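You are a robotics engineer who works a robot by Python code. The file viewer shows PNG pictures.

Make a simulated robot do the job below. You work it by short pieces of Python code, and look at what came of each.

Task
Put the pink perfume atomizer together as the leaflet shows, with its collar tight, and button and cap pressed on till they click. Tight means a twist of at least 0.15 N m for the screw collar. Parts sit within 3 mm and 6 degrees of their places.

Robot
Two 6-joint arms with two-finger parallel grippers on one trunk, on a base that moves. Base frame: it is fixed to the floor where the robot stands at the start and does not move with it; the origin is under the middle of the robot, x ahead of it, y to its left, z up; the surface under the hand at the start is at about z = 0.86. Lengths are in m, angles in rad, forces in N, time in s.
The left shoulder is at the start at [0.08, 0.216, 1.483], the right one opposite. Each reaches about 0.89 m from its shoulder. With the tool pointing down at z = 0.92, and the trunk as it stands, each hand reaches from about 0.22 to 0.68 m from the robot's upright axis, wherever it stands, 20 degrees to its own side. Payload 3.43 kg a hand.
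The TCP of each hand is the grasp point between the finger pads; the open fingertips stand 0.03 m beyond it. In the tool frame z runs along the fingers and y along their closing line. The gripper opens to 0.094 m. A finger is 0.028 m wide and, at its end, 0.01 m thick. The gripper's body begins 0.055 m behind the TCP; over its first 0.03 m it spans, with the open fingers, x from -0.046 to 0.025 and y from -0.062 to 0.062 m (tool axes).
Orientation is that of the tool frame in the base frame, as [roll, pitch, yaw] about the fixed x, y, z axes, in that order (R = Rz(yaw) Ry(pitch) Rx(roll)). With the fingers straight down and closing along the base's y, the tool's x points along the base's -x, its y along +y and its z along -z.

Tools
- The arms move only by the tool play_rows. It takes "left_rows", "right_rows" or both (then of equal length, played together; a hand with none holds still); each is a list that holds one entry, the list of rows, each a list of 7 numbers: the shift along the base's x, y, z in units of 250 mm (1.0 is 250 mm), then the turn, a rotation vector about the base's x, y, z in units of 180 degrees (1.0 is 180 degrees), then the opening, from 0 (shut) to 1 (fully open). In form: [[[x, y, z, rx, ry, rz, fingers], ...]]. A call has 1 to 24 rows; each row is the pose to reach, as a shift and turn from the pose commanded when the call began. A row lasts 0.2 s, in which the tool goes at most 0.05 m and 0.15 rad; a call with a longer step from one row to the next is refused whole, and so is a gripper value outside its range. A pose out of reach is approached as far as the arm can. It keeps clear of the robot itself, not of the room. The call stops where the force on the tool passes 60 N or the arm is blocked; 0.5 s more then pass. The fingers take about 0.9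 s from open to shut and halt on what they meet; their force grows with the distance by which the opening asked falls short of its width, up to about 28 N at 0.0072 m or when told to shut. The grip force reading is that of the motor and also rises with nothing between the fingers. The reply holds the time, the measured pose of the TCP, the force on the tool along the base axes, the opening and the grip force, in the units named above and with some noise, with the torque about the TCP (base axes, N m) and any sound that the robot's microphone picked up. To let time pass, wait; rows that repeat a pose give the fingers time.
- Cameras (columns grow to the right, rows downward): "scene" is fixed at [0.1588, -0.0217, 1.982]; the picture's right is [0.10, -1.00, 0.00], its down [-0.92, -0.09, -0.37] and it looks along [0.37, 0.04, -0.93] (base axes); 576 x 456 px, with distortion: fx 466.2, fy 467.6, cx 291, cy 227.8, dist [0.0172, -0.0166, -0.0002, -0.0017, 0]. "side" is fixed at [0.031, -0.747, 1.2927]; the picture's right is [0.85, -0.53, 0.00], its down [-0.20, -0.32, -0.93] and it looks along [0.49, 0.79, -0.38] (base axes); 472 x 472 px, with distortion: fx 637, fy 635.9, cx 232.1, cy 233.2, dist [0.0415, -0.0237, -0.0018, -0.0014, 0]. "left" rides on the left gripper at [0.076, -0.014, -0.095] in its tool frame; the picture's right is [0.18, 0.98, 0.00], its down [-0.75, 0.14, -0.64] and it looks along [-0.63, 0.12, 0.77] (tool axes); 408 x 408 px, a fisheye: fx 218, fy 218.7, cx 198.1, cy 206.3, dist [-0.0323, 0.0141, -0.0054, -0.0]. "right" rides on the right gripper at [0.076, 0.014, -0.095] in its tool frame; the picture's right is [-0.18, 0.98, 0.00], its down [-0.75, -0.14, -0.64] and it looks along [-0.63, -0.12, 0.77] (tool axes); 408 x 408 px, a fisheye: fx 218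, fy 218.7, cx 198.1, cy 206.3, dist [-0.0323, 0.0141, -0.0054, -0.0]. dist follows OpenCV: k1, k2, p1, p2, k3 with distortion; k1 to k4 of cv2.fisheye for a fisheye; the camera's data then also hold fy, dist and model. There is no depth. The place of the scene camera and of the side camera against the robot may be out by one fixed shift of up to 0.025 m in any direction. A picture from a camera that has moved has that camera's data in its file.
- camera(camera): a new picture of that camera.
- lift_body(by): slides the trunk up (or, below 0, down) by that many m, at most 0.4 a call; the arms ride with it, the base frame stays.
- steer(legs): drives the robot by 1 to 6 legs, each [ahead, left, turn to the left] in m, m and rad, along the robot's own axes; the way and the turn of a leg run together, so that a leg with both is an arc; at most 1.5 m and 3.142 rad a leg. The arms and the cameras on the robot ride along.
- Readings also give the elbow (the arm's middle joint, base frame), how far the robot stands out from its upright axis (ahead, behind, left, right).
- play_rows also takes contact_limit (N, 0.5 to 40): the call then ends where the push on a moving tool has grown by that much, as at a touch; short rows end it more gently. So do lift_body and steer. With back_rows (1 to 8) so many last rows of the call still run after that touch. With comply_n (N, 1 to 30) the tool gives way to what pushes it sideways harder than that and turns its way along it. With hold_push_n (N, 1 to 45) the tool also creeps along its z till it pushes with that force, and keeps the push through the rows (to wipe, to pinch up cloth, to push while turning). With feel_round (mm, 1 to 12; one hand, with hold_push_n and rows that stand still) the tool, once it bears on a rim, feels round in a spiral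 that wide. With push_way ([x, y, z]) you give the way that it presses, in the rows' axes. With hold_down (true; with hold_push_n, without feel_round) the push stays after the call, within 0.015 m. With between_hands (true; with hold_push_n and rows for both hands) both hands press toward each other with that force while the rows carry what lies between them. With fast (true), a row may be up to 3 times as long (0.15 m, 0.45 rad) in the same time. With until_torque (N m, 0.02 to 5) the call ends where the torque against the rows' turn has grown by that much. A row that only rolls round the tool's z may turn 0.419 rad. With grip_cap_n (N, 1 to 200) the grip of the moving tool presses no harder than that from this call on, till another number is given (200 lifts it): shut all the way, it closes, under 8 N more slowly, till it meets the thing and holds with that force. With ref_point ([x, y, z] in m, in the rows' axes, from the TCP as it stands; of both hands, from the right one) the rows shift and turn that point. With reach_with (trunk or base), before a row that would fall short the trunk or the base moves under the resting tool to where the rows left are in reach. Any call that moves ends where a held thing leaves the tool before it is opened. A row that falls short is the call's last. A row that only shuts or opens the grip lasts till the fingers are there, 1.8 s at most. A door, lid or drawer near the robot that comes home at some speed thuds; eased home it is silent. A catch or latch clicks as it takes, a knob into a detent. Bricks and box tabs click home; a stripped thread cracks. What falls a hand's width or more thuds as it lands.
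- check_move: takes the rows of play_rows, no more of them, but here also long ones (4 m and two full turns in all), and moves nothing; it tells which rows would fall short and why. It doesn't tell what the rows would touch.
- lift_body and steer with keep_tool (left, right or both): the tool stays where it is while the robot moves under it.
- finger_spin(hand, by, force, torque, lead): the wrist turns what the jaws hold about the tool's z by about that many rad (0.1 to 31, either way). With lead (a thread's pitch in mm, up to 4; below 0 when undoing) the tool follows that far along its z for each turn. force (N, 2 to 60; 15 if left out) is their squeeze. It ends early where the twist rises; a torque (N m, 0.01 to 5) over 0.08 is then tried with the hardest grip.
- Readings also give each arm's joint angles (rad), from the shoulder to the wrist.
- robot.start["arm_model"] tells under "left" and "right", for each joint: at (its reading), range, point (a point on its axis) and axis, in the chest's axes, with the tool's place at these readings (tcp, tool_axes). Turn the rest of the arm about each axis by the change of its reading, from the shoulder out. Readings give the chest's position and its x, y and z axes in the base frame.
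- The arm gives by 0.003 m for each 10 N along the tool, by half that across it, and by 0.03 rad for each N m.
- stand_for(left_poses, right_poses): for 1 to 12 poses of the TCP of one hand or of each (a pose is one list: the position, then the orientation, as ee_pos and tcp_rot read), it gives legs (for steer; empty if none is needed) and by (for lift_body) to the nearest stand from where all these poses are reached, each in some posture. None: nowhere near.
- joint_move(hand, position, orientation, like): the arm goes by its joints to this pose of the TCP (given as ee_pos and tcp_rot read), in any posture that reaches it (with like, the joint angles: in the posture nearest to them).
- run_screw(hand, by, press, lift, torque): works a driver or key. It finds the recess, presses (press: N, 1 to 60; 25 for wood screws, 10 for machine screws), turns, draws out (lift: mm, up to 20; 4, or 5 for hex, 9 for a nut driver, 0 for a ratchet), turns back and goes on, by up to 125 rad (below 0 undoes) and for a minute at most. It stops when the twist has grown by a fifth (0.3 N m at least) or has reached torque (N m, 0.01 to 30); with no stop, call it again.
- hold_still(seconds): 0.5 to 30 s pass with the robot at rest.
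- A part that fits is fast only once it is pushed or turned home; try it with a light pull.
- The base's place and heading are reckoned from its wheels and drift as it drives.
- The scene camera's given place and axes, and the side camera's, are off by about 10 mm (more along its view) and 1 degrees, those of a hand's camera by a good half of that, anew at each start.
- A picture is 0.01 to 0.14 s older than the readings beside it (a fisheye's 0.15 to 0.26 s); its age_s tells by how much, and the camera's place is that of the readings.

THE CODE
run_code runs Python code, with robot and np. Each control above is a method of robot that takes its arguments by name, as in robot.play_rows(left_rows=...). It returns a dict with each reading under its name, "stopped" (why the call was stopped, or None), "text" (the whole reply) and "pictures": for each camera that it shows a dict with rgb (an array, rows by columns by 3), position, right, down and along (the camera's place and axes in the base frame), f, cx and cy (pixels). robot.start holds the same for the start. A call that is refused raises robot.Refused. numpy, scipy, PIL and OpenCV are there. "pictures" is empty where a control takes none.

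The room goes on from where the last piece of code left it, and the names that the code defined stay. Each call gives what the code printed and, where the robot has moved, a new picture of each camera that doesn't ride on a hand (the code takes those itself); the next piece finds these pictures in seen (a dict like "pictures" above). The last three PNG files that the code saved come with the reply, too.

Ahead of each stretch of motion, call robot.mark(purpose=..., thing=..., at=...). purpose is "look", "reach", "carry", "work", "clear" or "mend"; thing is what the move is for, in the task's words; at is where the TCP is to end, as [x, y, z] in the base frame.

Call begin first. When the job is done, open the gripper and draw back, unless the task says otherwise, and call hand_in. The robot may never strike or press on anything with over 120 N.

Request:
begin()

```text
The code runs in /workdir/runs/start0.
t: 0.0
left_ee_pos: [0.3542, 0.6511, 0.9991]
left_tcp_rot: [-3.141, 0.0, -3.141]
left_force: [-0.2, 0.5, -0.5]
left_torque: [0.0, 0.0, 0.01]
left_grip_width: 0.0942
left_grip_force: 0.0
left_joint angles: [1.011, 0.464, 0.0, 1.314, 0.0, -1.78, -1.011]
left_elbow: [0.1825, 0.3834, 1.1768]
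right_ee_pos: [0.625, -0.1422, 1.1078]
right_tcp_rot: [-3.141, 0.002, -3.14]
right_force: [-0.3, -0.1, 0.6]
right_torque: [-0.01, 0.0, 0.0]
right_grip_width: 0.094
right_grip_force: 0.0
right_joint angles: [-0.133, 0.635, 0.0, 1.367, 0.0, -2.002, 0.133]
right_elbow: [0.3221, -0.1816, 1.2113]
trunk travel left (down, up): [-0.814, 0.026]
robot x, y, heading: [-0.0001, 0.0016, -0.001]
stands out: [0.67, 0.332, 0.713, 0.304]
chest position: [0.0014, -0.0001, 1.4827]
chest axes: [[1.0, 0.0, -0.0002], [0.0, 1.0, -0.0001], [0.0002, 0.0001, 1.0]]
at 0 s; pictures: scene, side
```

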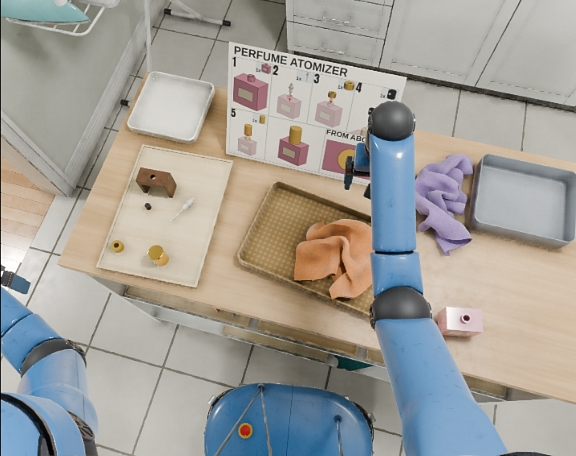

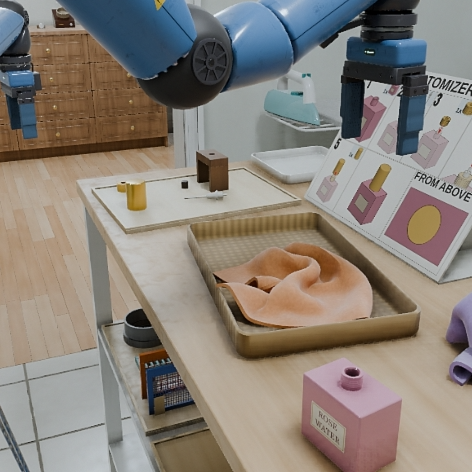

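```python
from PIL import Image
import cv2
print(robot.start.keys())
print(robot.start['arm_model'])
P={}
for c in ['scene','side','left','right']:
    r=robot.camera(camera=c)
    P[c]=r['pictures'][c]
    print(c,{k:v for k,v in P[c].items() if k!='rgb'})
def save(img,name,box=None,s=1):
    im=Image.fromarray(img)
    if box: im=im.crop(box)
    im=im.resize((int(im.width*s),int(im.height*s)),Image.LANCZOS)
    im.save(name)
save(P['scene']['rgb'],'a.png',(215,30,420,195),6)
save(P['scene']['rgb'],'b.png',(80,130,250,300),6)
save(P['right']['rgb'],'c.png',None,2.5)
```

```text
dict_keys(['stopped', 'text', 't', 'left_ee_pos', 'left_tcp_rot', 'left_force', 'left_torque', 'left_grip_width', 'left_grip_force', 'left_joint angles', 'left_elbow', 'right_ee_pos', 'right_tcp_rot', 'right_force', 'right_torque', 'right_grip_width', 'right_grip_force', 'right_joint angles', 'right_elbow', 'trunk travel left (down, up)', 'robot x, y, heading', 'stands out', 'chest position', 'chest axes', 'pictures', 'arm_model'])
{'left': {'at': [1.00985, 0.46478, 0.0, 1.31476, 0.0, -1.77936, -1.00985], 'range': [[-1.8675, 1.8675], [-1.15192, 2.16421], [0.0, 0.0], [0.03491, 2.56563], [-2.86234, 2.86234], [-2.00713, 2.00713], [-3.00197, 3.00197]], 'point': [[0.0796, 0.2154, 0.1021], [0.0796, 0.2155, 0.0003], [0.1056, 0.2567, -0.0969], [0.1837, 0.3811, -0.3071], [0.2407, 0.4717, -0.3222], [0.3531, 0.6506, -0.2774], [0.3531, 0.6506, -0.3474]], 'axis': [[-0.0002, -0.0001, 1.0], [0.8468, -0.532, 0.0001], [0.0, 0.0, 0.0], [0.8468, -0.532, 0.0001], [-0.5204, -0.8284, -0.2074], [0.8468, -0.532, 0.0001], [-0.0003, -0.0002, 1.0]], 'slides': [False, False, False, False, False, False, False], 'tcp': [0.3531, 0.6507, -0.4824], 'tool_axes': [[-1.0, 0.0, -0.0003], [0.0, 1.0, 0.0002], [0.0003, 0.0002, -1.0]]},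 'right': {'at': [-0.13265, 0.63547, 0.0, 1.36694, 0.0, -2.00224, 0.13265], 'range': [[-1.8675, 1.8675], [-1.15192, 2.16421], [0.0, 0.0], [0.03491, 2.56563], [-2.86234, 2.86234], [-2.00713, 2.00713], [-3.00197, 3.00197]], 'point': [[0.0796, -0.2158, 0.1021], [0.0796, -0.2158, 0.0002], [0.1436, -0.2073, -0.0873], [0.3225, -0.1834, -0.2694], [0.4293, -0.1691, -0.2605], [0.6237, -0.1432, -0.1701], [0.6237, -0.1432, -0.2401]], 'axis': [[0.0002, 0.0001, -1.0], [0.1322, -0.9912, -0.0001], [0.0, 0.0, 0.0], [0.1322, -0.9912, -0.0001], [0.9002, 0.12, 0.4186], [0.1322, -0.9912, -0.0001], [0.0003, 0.0001, -1.0]], 'slides': [False, False, False, False, False, False, False], 'tcp': [0.6238, -0.1432, -0.3751], 'tool_axes': [[-1.0, 0.0, -0.0003], [0.0, 1.0, 0.0001], [0.0003, 0.0001, -1.0]]}}
scene {'position': array([ 0.1588, -0.0217,  1.982 ]), 'right': array([ 0.0952, -0.9955,  0.    ]), 'down': array([-0.9239, -0.0884, -0.3723]), 'along': array([ 0.3706,  0.0355, -0.9281]), 'f': 466.2, 'cx': 291.0, 'cy': 227.8, 'fy': 467.6, 'dist': array([ 0.0172, -0.0166, -0.0002, -0.0017,  0.    ]), 'model': 'radial', 'age_s': 0.016}
side {'position': array([ 0.031 , -0.747 ,  1.2927]), 'right': array([ 0.8507, -0.5256,  0.    ]), 'down': array([-0.1977, -0.3201, -0.9265]), 'along': array([ 0.487 ,  0.7882, -0.3762]), 'f': 637.0, 'cx': 232.1, 'cy': 233.2, 'fy': 635.9, 'dist': array([ 0.0415, -0.0237, -0.0018, -0.0014,  0.    ]), 'model': 'radial', 'age_s': 0.03}
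left {'position': array([0.2771, 0.6364, 1.0955]), 'right': array([-1.840e-01,  9.829e-01,  9.000e-04]), 'down': array([0.754 , 0.1404, 0.6416]), 'along': array([ 0.6306,  0.1188, -0.767 ]), 'f': 218.0, 'cx': 198.1, 'cy': 206.3, 'fy': 218.7, 'dist': array([-0.0323,  0.0141, -0.0054, -0.    ]), 'model': 'fisheye', 'age_s': 0.186}
right {'position': array([ 0.5469, -0.1291,  1.2018]), 'right': array([ 1.845e-01,  9.828e-01, -6.000e-04]), 'down': array([ 0.7539, -0.1411,  0.6416]), 'along': array([ 0.6305, -0.1188, -0.767 ]), 'f': 218.0, 'cx': 198.1, 'cy': 206.3, 'fy': 218.7, 'dist': array([-0.0323,  0.0141, -0.0054, -0.    ]), 'model': 'fisheye', 'age_s': 0.179}
at 0 s; pictures: a.png, b.png, c.png
```

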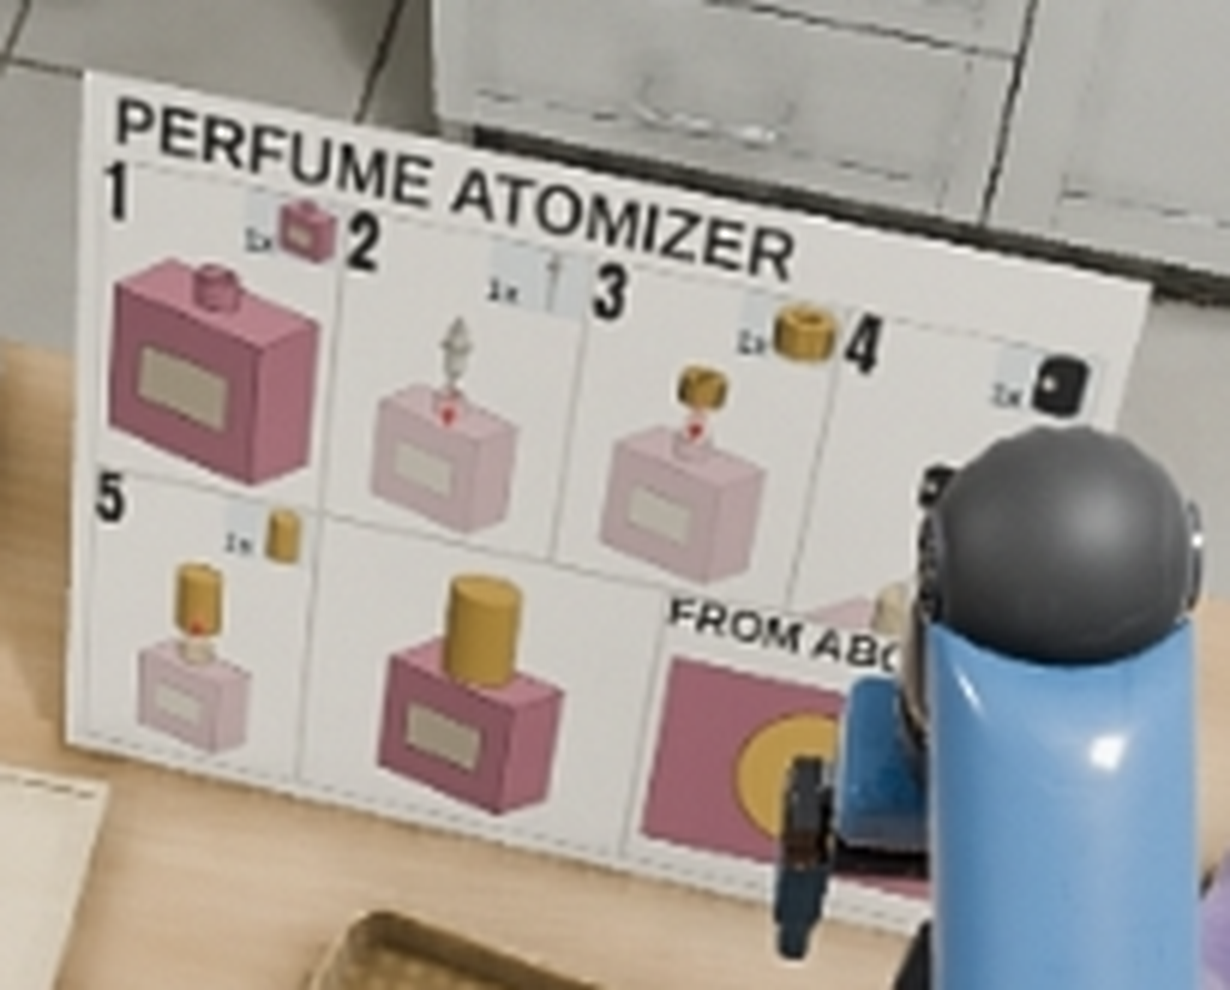

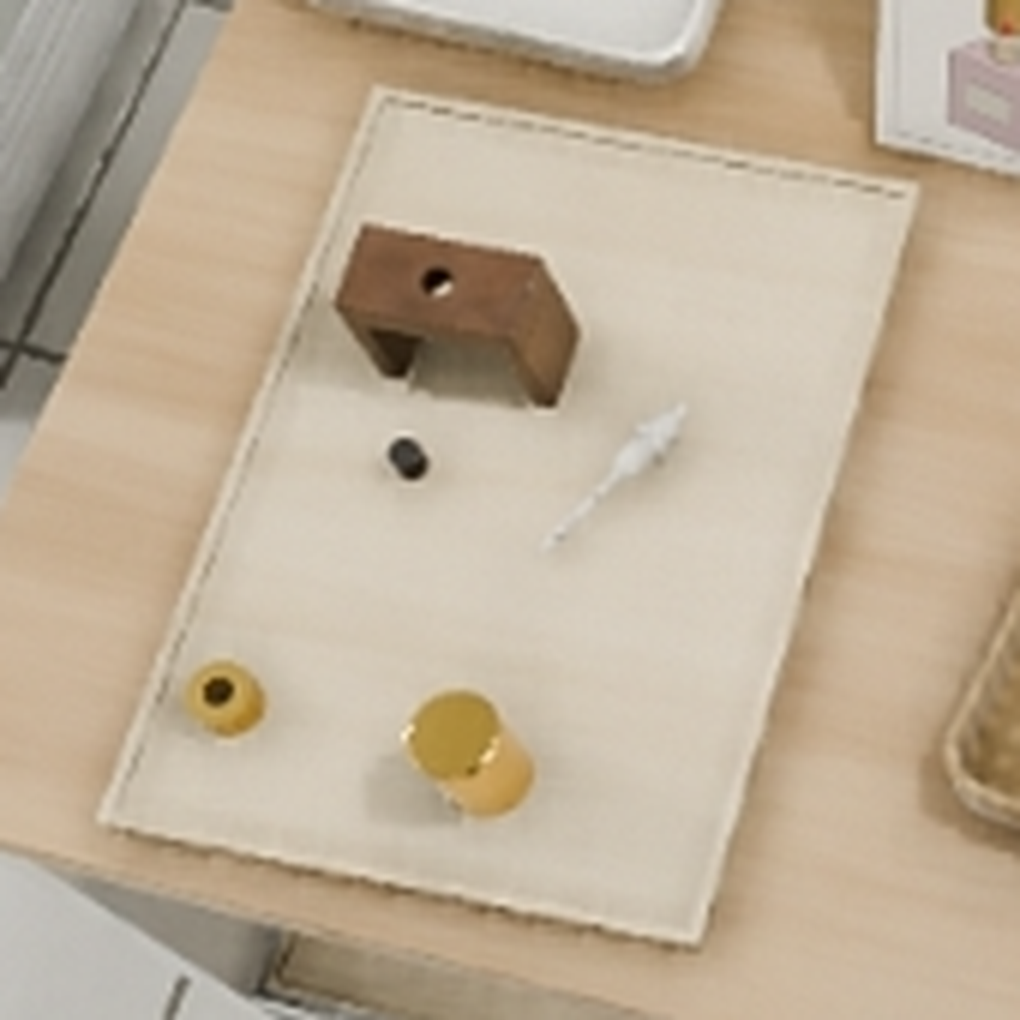

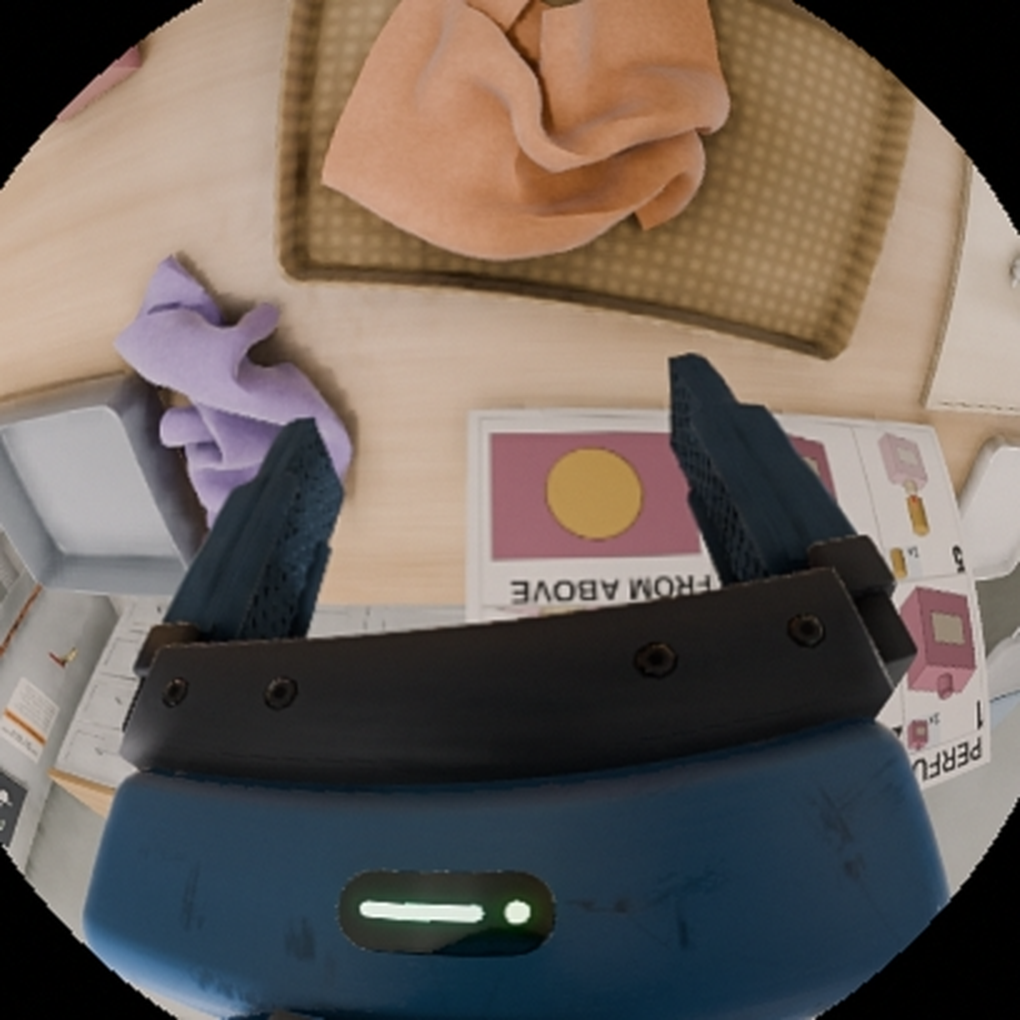

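```python
def stack(c,n=8):
    ps=[robot.camera(camera=c)['pictures'][c] for i in range(n)]
    p=dict(ps[-1]); p['rgb']=np.clip(np.mean([q['rgb'].astype(float) for q in ps],0)+.5,0,255).astype(np.uint8)
    for k in ['position','right','down','along']:
        p[k]=np.mean([q[k] for q in ps],0)
    return p
for c in ['scene','side','left']: P[c]=stack(c)
save(P['side']['rgb'],'a.png',(100,135,250,235),8)
save(P['side']['rgb'],'b.png',(285,345,415,472),8)
save(P['left']['rgb'],'c.png',None,2.5)
```

```text
at 0 s; pictures: a.png, b.png, c.png
```

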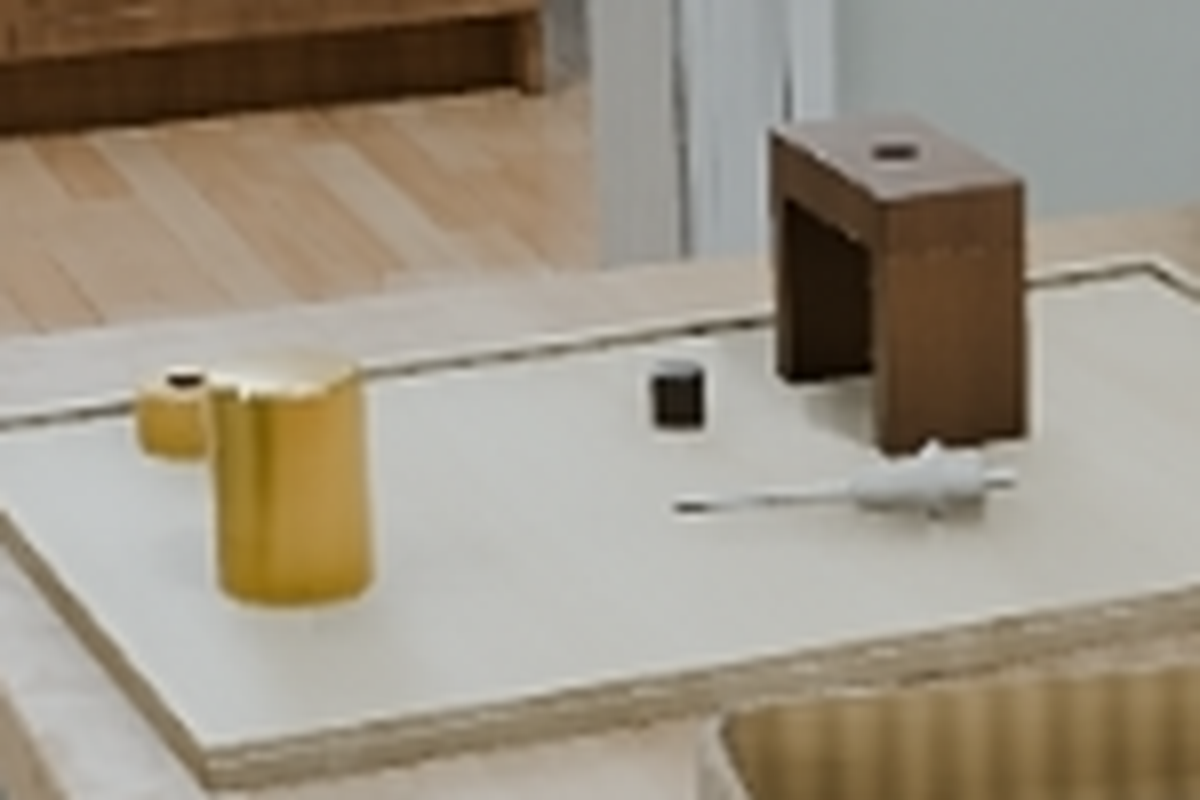

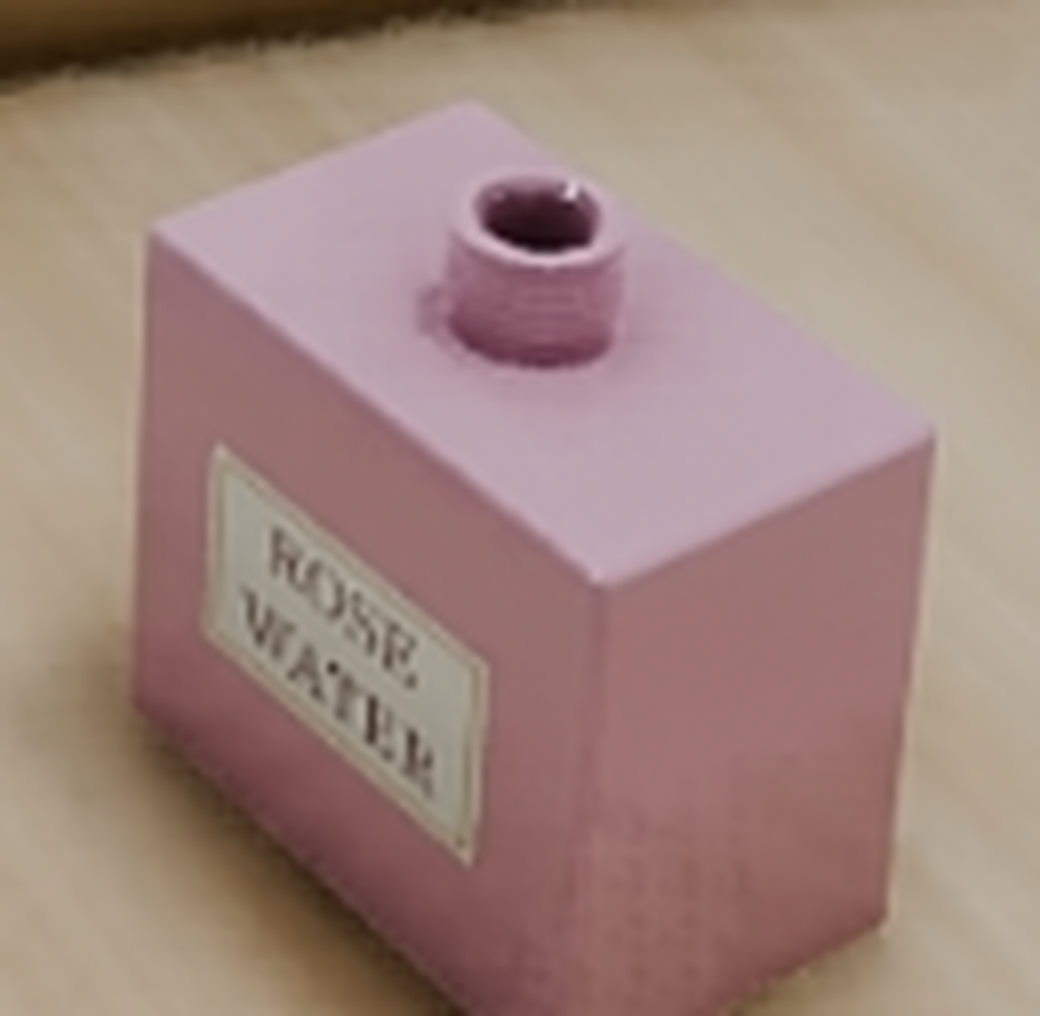

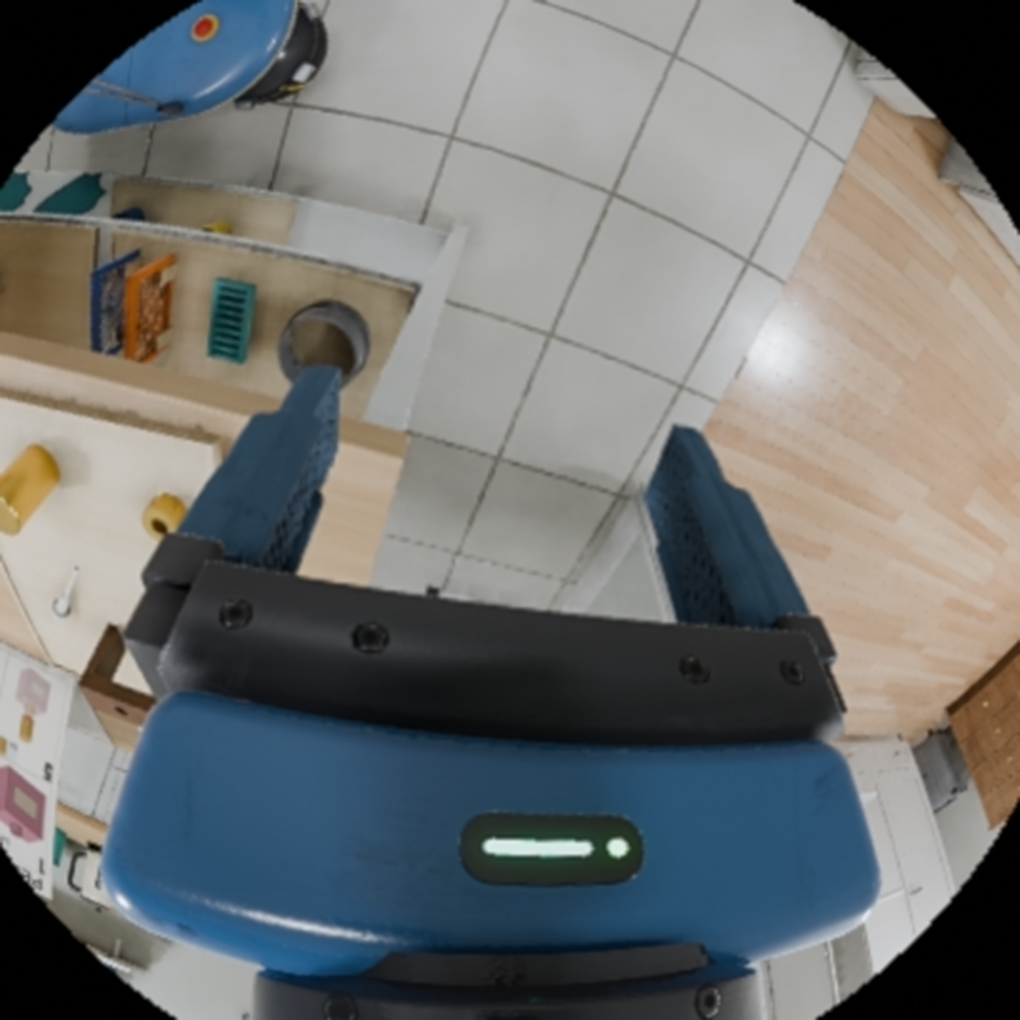

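```python
from scipy.spatial.transform import Rotation as Rot, Slerp
from scipy.optimize import least_squares
np.set_printoptions(precision=4,suppress=True,linewidth=150)
def Kof(p): return np.array([[p['f'],0,p['cx']],[0,p['fy'],p['cy']],[0,0,1.]])
def Rof(p):
    M=np.array([p['right'],p['down'],p['along']]).T
    u,s,v=np.linalg.svd(M); return u@v
def ray(p,uv):
    a=np.array(uv,float).reshape(1,1,2)
    if p['model']=='fisheye': n=cv2.fisheye.undistortPoints(a,Kof(p),np.array(p['dist'],float))
    else: n=cv2.undistortPoints(a,Kof(p),np.array(p['dist'],float))
    d=Rof(p)@np.array([n[0,0,0],n[0,0,1],1]); return np.array(p['position']),d/np.linalg.norm(d)
def proj(p,X):
    X=np.atleast_2d(X); c=(X-p['position'])@Rof(p)
    if p['model']=='fisheye':
        r=np.hypot(c[:,0],c[:,1]); th=np.arctan2(r,c[:,2]); k=p['dist']
        td=th*(1+k[0]*th**2+k[1]*th**4+k[2]*th**6+k[3]*th**8)
        s=td/np.maximum(r,1e-12)
        return np.c_[p['f']*s*c[:,0]+p['cx'],p['fy']*s*c[:,1]+p['cy']]
    return cv2.projectPoints(c.reshape(-1,1,3),np.zeros(3),np.zeros(3),Kof(p),np.array(p['dist'],float))[0].reshape(-1,2)
def onz(p,uv,z):
    o,d=ray(p,uv); return o+d*(z-o[2])/d[2]
def tri(obs):
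    A=np.zeros((3,3));b=np.zeros(3);rs=[ray(p,uv) for p,uv in obs]
    for o,d in rs:
        M=np.eye(3)-np.outer(d,d);A+=M;b+=M@o
    X=np.linalg.solve(A,b)
    return X,np.array([np.linalg.norm(np.cross(X-o,d)) for o,d in rs])
def Z(box,s,u,v): return (box[0]+(u+.5)/s-.5,box[1]+(v+.5)/s-.5)
sc=lambda u,v:Z((80,130),6,u,v); sd=lambda u,v:Z((100,135),8,u,v)
S=P['scene'];D=P['side']
pts={'captop':(sc(455,733),sd(285,374)),'collartop':(sc(218,691),sd(184,381)),'btn':(sc(404,453),sd(678,367)),'hole':(sc(437,282),sd(895,153)),'tubetip':(sc(545,548),sd(675,508)),'stem':(sc(686,405),sd(1016,478)),'trayFR':(sc(698,942),sd(208,757)),'trayBL':(sc(376,88),sd(1150,257))}
for k,(a,b) in pts.items(): print(k,*tri([(S,a),(D,b)]))
save(S['rgb'],'a.png',(425,295,495,350),14)
sb=lambda u,v:Z((285,345),8,u,v)
print(tri([(S,(466,318.5)),(D,sb(538,215))]))
```

```text
captop [0.4855 0.3342 0.9291] [0.0021 0.0021]
collartop [0.5048 0.4465 0.894 ] [0.0025 0.0025]
btn [0.6194 0.3932 0.8931] [0.0013 0.0013]
hole [0.6749 0.3753 0.9469] [0.0009 0.0009]
tubetip [0.5862 0.3301 0.8788] [0.0026 0.0026]
stem [0.6543 0.2791 0.8893] [0.002 0.002]
trayFR [0.4221 0.2362 0.8779] [0.0032 0.0032]
trayBL [0.8016 0.448  0.882 ] [0.0016 0.0016]
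(array([ 0.3889, -0.3843,  0.9546]), array([0.0038, 0.0038]))
at 0 s; pictures: a.png
```

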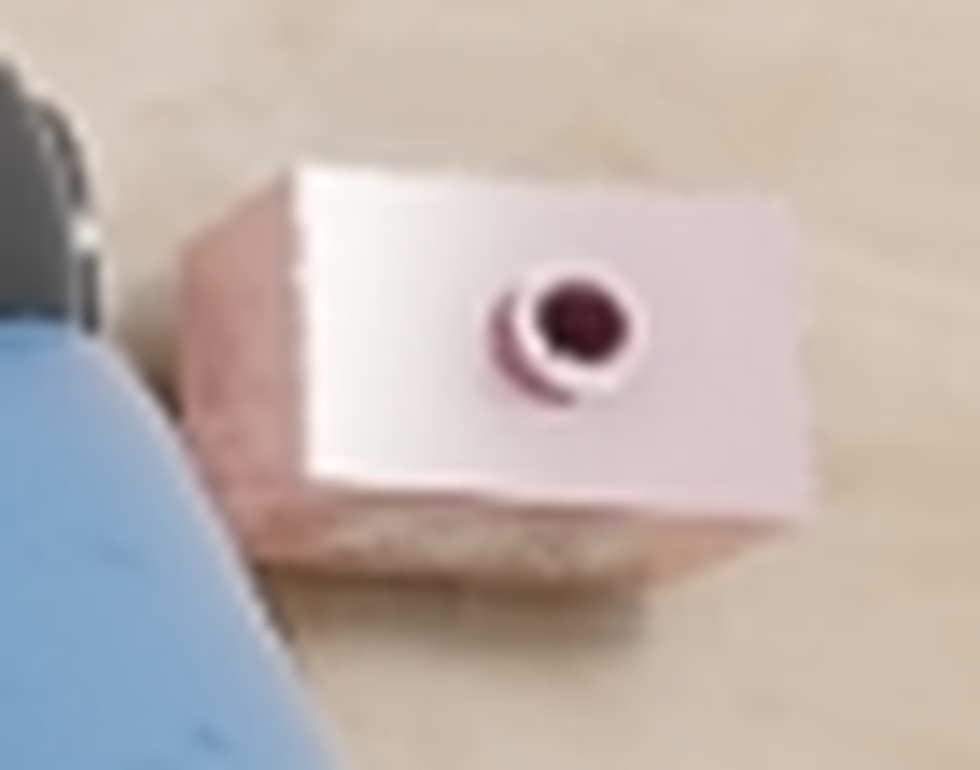

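```python
s2=lambda u,v:Z((425,295),14,u,v)
BC={}
for k,a,b in [('FL',s2(306,476),sb(150,235)),('FR',s2(815,526),sb(602,586)),('BR',s2(795,205),sb(936,432)),('BL',s2(293,163),sb(470,98))]:
    BC[k]=tri([(S,a),(D,b)])[0]; print(k,BC[k])
print(np.linalg.norm(BC['FL']-BC['FR']),np.linalg.norm(BC['BL']-BC['BR']),np.linalg.norm(BC['FL']-BC['BL']),np.linalg.norm(BC['FR']-BC['BR']))
def zat(p,uv,xy):
    o,d=ray(p,uv); t=np.dot(np.array(xy[:2])-o[:2],d[:2])/np.dot(d[:2],d[:2]); return o+t*d
print(zat(D,sb(135,703),BC['FL']),zat(D,sb(886,922),BC['BR']))
def ortho(p,z,x0,x1,y0,y1,res,grid=None):
    xs=np.arange(x1,x0,-res);ys=np.arange(y1,y0,-res)
    X,Y=np.meshgrid(xs,ys,indexing='ij')
    uv=proj(p,np.c_[X.ravel(),Y.ravel(),np.full(X.size,z)]).reshape(*X.shape,2).astype(np.float32)
    im=cv2.remap(p['rgb'],uv[...,0],uv[...,1],cv2.INTER_CUBIC)
    if grid:
        ov=im.copy()
        for x in np.arange(np.ceil(x0/grid)*grid,x1,grid):
            r=int(round((x1-x)/res)); cv2.line(ov,(0,r),(im.shape[1],r),(255,0,0),1); cv2.putText(ov,'%.2f'%x,(2,r-2),0,.45,(0,0,255),1)
        for y in np.arange(np.ceil(y0/grid)*grid,y1,grid):
            c=int(round((y1-y)/res)); cv2.line(ov,(c,0),(c,im.shape[0]),(255,0,0),1); cv2.putText(ov,'%.2f'%y,(c+2,12),0,.45,(0,0,255),1)
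        im=cv2.addWeighted(im,.5,ov,.5,0)
    return im
save(ortho(S,0.875,0.28,0.85,-0.55,0.55,0.0008,0.05),'a.png')
save(D['rgb'],'b.png',(320,0,450,165),6)
save(D['rgb'],'c.png',(0,20,70,150),8)
```

```text
FL [ 0.365  -0.3455  0.9382]
FR [ 0.3648 -0.4244  0.9398]
BR [ 0.4156 -0.4238  0.9397]
BL [ 0.4152 -0.3445  0.9396]
0.07893545723233043 0.07927468514211194 0.050267001324537486 0.05081992479595952
[ 0.3622 -0.3433  0.8666] [ 0.4133 -0.4211  0.8675]
at 0 s; pictures: a.png, b.png, c.png
```

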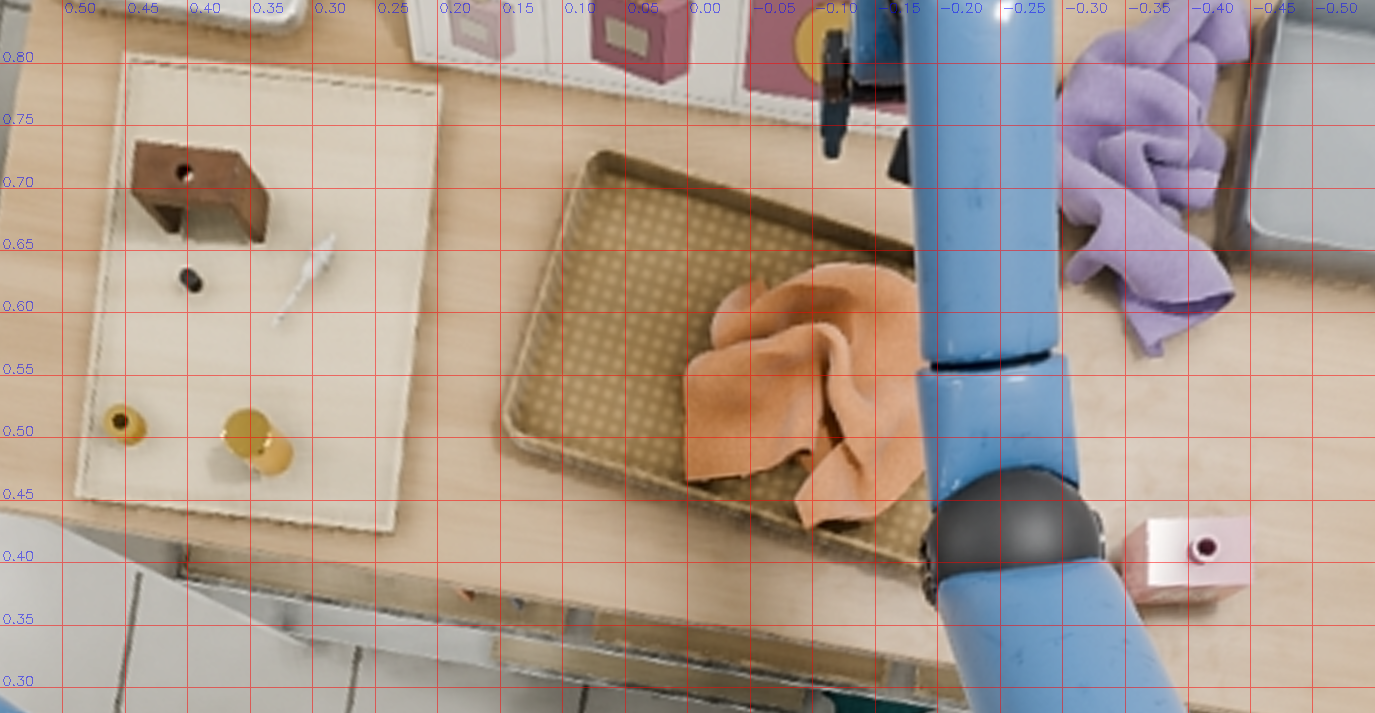

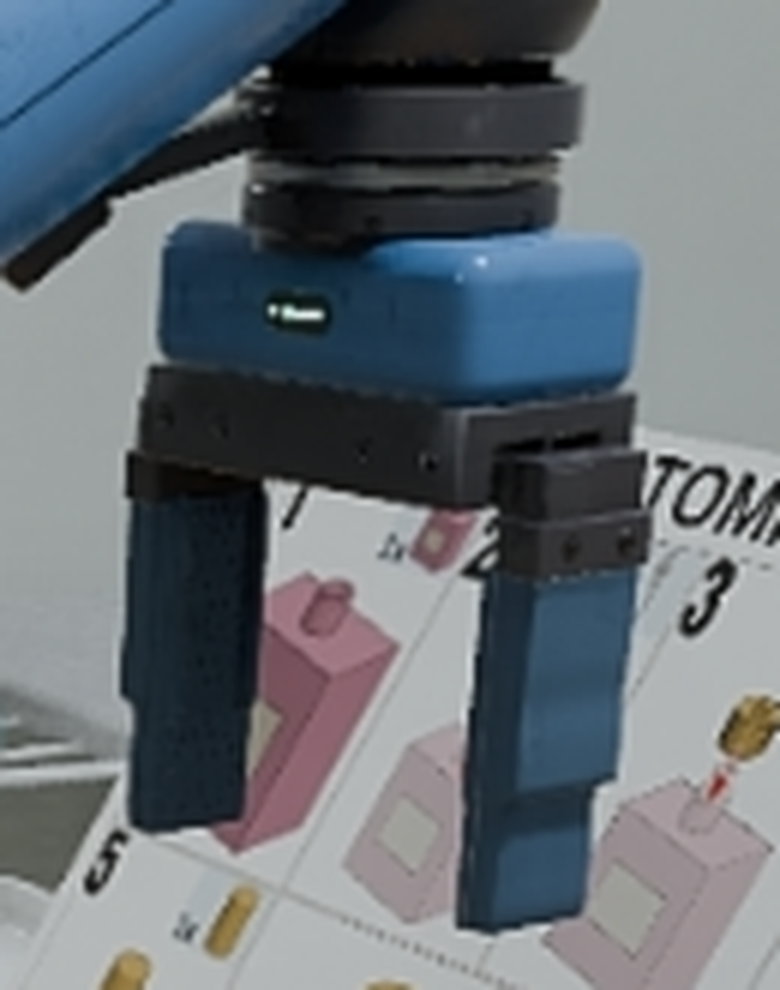

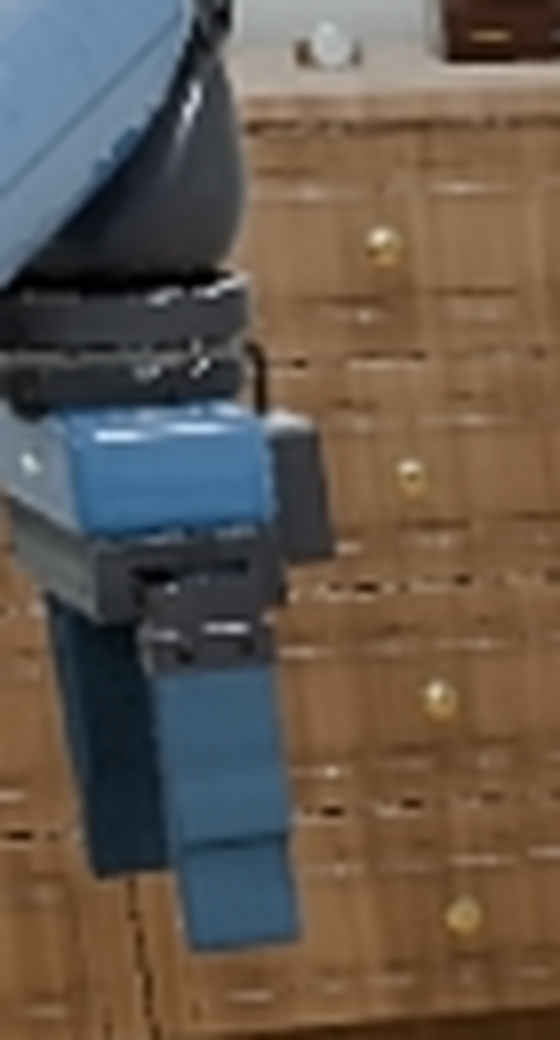

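```python
AM=robot.start['arm_model']; CH=np.array(robot.start['chest position'])
def fk(h,q,ch=None,full=False):
    m=AM[h]; R=np.eye(3); t=np.zeros(3); pts=[]
    for i in range(7):
        a=np.array(m['axis'][i]); p=np.array(m['point'][i]); pts.append(R@p+t)
        if np.linalg.norm(a)<.5: continue
        Ri=Rot.from_rotvec(a/np.linalg.norm(a)*(q[i]-m['at'][i])).as_matrix()
        t=R@(p-Ri@p)+t; R=R@Ri
    c=CH if ch is None else ch
    out=(R@np.array(m['tcp'])+t+c, R@np.array(m['tool_axes']).T)
    return out+(np.array(pts)+c,) if full else out
IDX=[0,1,3,4,5,6]
def ik(h,p,R,q0,ch=None):
    def f(x):
        q=np.zeros(7);q[IDX]=x; a,B=fk(h,q,ch)
        return np.r_[a-p,0.2*Rot.from_matrix(B@R.T).as_rotvec()]
    s=least_squares(f,np.array(q0,float)[IDX],method='lm'); q=np.zeros(7);q[IDX]=s.x
    return q,np.linalg.norm(s.fun)
def margin(h,q):
    r=np.array(AM[h]['range']); return np.minimum(q-r[:,0],r[:,1]-q)[IDX].min()
def allik(h,p,R,ch=None):
    out=[]
    for j5 in [-2,-.7,.7,2]:
      for j6 in [-1.2,1.2]:
        for j7 in [-2,2]:
            q,e=ik(h,np.array(p),R,[0,.4,0,1.3,j5,j6,j7],ch); q=(q+np.pi)%(2*np.pi)-np.pi
            if e<1e-3 and margin(h,q)>-0.15 and not any(np.abs(q-o).max()<.02 for o in out): out.append(q)
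    return out
def Rside(yaw,pitch):
    y,p=np.radians([yaw,pitch]); z=np.array([np.cos(p)*np.cos(y),np.cos(p)*np.sin(y),-np.sin(p)]); x=np.array([np.sin(p)*np.cos(y),np.sin(p)*np.sin(y),np.cos(p)])
    return np.c_[x,np.cross(z,x),z]
Rdown=lambda yaw:Rside(yaw,90)   # yaw = direction of tool x (camera side)
for name,h,p,R in [('R pick front','right',[.37,-.385,.915],Rside(0,18)),('R pre front','right',[.31,-.385,.95],Rside(0,18)),('R pick side','right',[.39,-.41,.915],Rside(90,25)),
  ('R hold','right',[.44,.16,.915],Rside(55,18)),('R hold','right',[.44,.16,.915],Rside(75,18)),
  ('L pump','left',[.655,.28,.905],Rdown(-37)),('L pump80','left',[.655,.28,.905],Rside(-37,100)),
  ('L ins','left',[.43,.19,.975],Rside(-37,7)),('L ins hi','left',[.43,.19,1.05],Rside(-37,7)),
  ('L collar','left',[.455,.178,1.02],Rdown(180)),('L collar','left',[.455,.178,1.04],Rdown(180)),('L collar','left',[.455,.178,.97],Rdown(180)),('L btn','left',[.62,.393,.905],Rdown(180))]:
    print(name)
    for q in allik(h,p,R): print('   ',q.round(2),round(margin(h,q),2))
# fixed-camera offset against the robot, from the fingertips
for h in ['left','right']:
    p=np.array(robot.start[h+'_ee_pos'])
    X=np.array([p+[a,b,-.03] for b in (.047,-.047) for a in (-.014,.014)])
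    print(h,proj(D,X),proj(S,X))
print([Z((320,0),6,*u) for u in [(140,832),(243,820),(458,925),(480,932),(583,918)]])
print([Z((0,20),8,*u) for u in [(95,876),(190,950),(298,938)]])
save(D['rgb'],'a.png',(175,200,430,370),5)
save(S['rgb'],'b.png',(225,170,385,320),7)
```

```text
R pick front
    [ 1.06 -0.35  0.    1.54 -1.71  1.   -1.82] 0.8
    [ 1.06 -0.35  0.    1.54  1.43 -1.    1.32] 0.8
R pre front
    [ 1.37 -0.44  0.    1.72 -1.83  1.3  -1.79] 0.49
    [-1.77 -1.15  0.    1.72 -1.23 -1.41 -0.57] 0.01
    [ 1.37 -0.44  0.    1.72  1.32 -1.3   1.35] 0.49
R pick side
R hold
    [-0.72  0.01  0.    1.21 -1.47  0.23 -1.75] 1.15
    [-0.72  0.01  0.    1.21  1.67 -0.23  1.39] 1.15
R hold
    [-0.55  0.11  0.    1.09 -1.63  0.72 -1.77] 1.05
    [-0.55  0.11  0.    1.09  1.51 -0.72  1.37] 1.05
L pump
L pump80
L ins
    [ 0.48 -0.33  0.    1.6  -1.56  1.11 -1.84] 0.82
    [ 0.48 -0.33  0.    1.6   1.58 -1.11  1.3 ] 0.82
L ins hi
    [ 0.48 -0.39  0.    1.89 -1.67  1.12 -1.59] 0.67
    [ 0.48 -0.39  0.    1.89  1.47 -1.12  1.55] 0.67
L collar
    [-0.1   0.1   0.    1.91  0.   -2.    0.1 ] 0.01
L collar
    [-0.1   0.12  0.    1.95  0.   -2.06  0.1 ] -0.06
L collar
    [-0.1   0.06  0.    1.78  0.   -1.85  0.1 ] 0.16
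L btn
    [ 0.32  0.77  0.    0.46  0.   -1.23 -0.32] 0.42
left [[  6.2542 131.4431]
 [ 19.2557 129.9928]
 [ 17.6079 140.3042]
 [ 31.1896 138.6794]] [[-27.1027 294.2469]
 [-22.7111 281.9118]
 [ 14.7895 298.2253]
 [ 18.7881 285.8151]]
right [[341.8173 142.9156]
 [357.2401 140.2936]
 [391.3084 158.3825]
 [407.3523 155.2538]] [[344.9506 193.0356]
 [345.6246 181.4646]
 [388.7066 196.7934]
 [388.9368 185.1447]]
[(342.9166666666667, 138.25), (360.0833333333333, 136.25), (395.9166666666667, 153.75), (399.5833333333333, 154.91666666666666), (416.75, 152.58333333333334)]
[(11.4375, 129.0625), (23.3125, 138.3125), (36.8125, 136.8125)]
at 0 s; pictures: a.png, b.png
```

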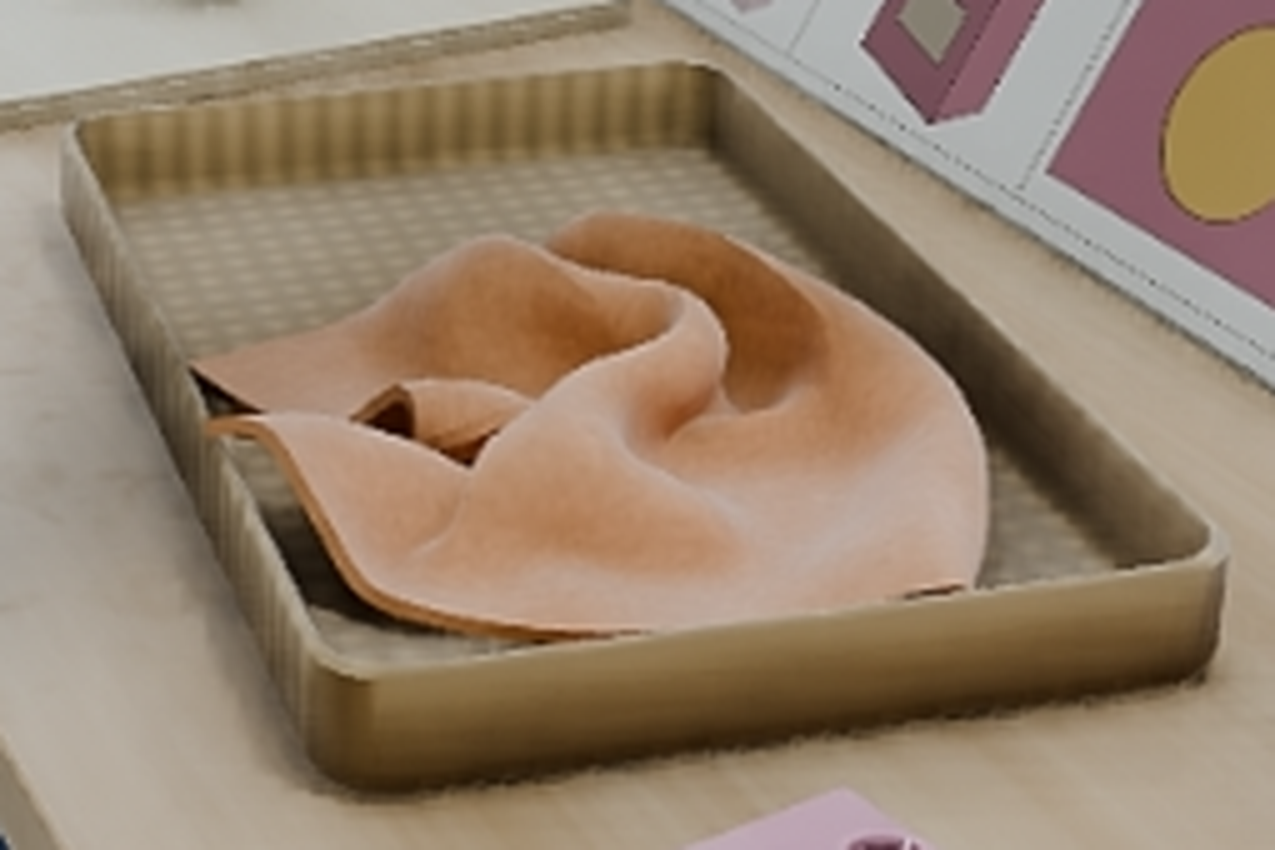

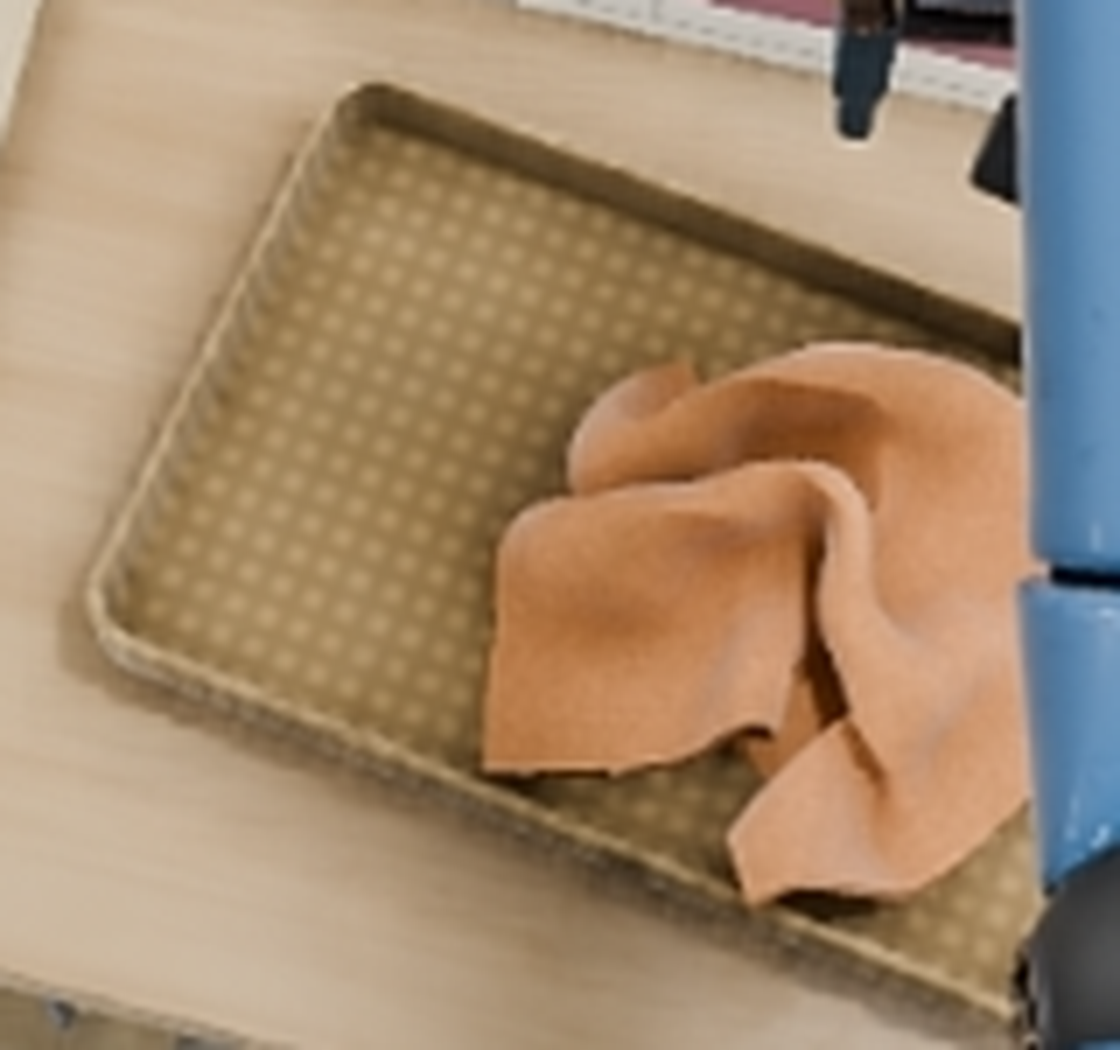

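```python
def Rm(rpy): return Rot.from_euler('xyz',rpy).as_matrix()
CMD={h:(np.array(robot.start[h+'_ee_pos']),Rdown(180)) for h in ['left','right']}
def row(h,p,R,g):
    p0,R0=CMD[h]
    return [float(v) for v in np.r_[(np.array(p)-p0)/.25,Rot.from_matrix(R@R0.T).as_rotvec()/np.pi,g]]
for nm,ps in [('pump',[([.5,.45,1.0],Rdown(250)),([.648,.288,.96],Rdown(-37)),([.648,.288,.899],Rdown(-37))]),
              ('pump lean',[([.5,.45,1.0],Rdown(250)),([.648,.288,.96],Rside(-37,100)),([.648,.288,.899],Rside(-37,100))]),
              ('btn',[([.613,.40,.899],Rdown(180))]),
              ('high',[([.45,.185,z],Rdown(180)) for z in (1.0,1.02,1.04,1.06,1.08)])]:
    r=robot.check_move(left_rows=[[row('left',p,R,.5) for p,R in ps]]); print(nm,r['text'])
pr=np.array(robot.start['right_ee_pos']);pl=np.array(robot.start['left_ee_pos'])
print(tri([(S,Z((225,170),7,868,138)),(D,(343.5,138.3))]),pr+[-.014,.047,-.03])
L=P['left']; print(onz(L,(163/2.5,527/2.5),.889),onz(L,(76/2.5,568/2.5),.873),onz(L,(223/2.5,440/2.5),.873))
Rr=P['right']; print(onz(Rr,(835/2.5,358/2.5),.891),onz(S,Z((225,170),7,365,85),.897),onz(Rr,(924/2.5,407/2.5),.873),onz(S,sc(918,186),.879))
```

```text
pump every row is in reach
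pump lean left hand would fall short: row 3 (row 3: the arm is stretched; short by 0.045 m and 0.0 rad; the last pose is in reach with the trunk moved by -0.05 m; with reach_with the robot looks for a place from which the rows are in reach)
btn every row is in reach
high left hand would fall short: row 3, 4, 5 (row 3: joint 5 at its end (1 is at the shoulder); short by 0.019 m and 0.0 rad; no clear posture reaches the last pose from here; it does with the base -0.141 m ahead and 0.141 to the left; it does with the tool turned by [0.0, -0.262, 0.0] rad about the base axes; with reach_with the robot looks for a place from which the rows are in reach)
(array([ 0.6132, -0.0999,  1.0863]), array([0.0033, 0.0033])) [ 0.611  -0.0952  1.0778]
[0.4909 0.4789 0.889 ] [0.5703 0.3637 0.873 ] [0.4355 0.5212 0.873 ]
[0.7053 0.0825 0.891 ] [0.7171 0.0692 0.897 ] [0.7656 0.2044 0.873 ] [0.7784 0.1961 0.879 ]
at 0 s; pictures: scene, side
```

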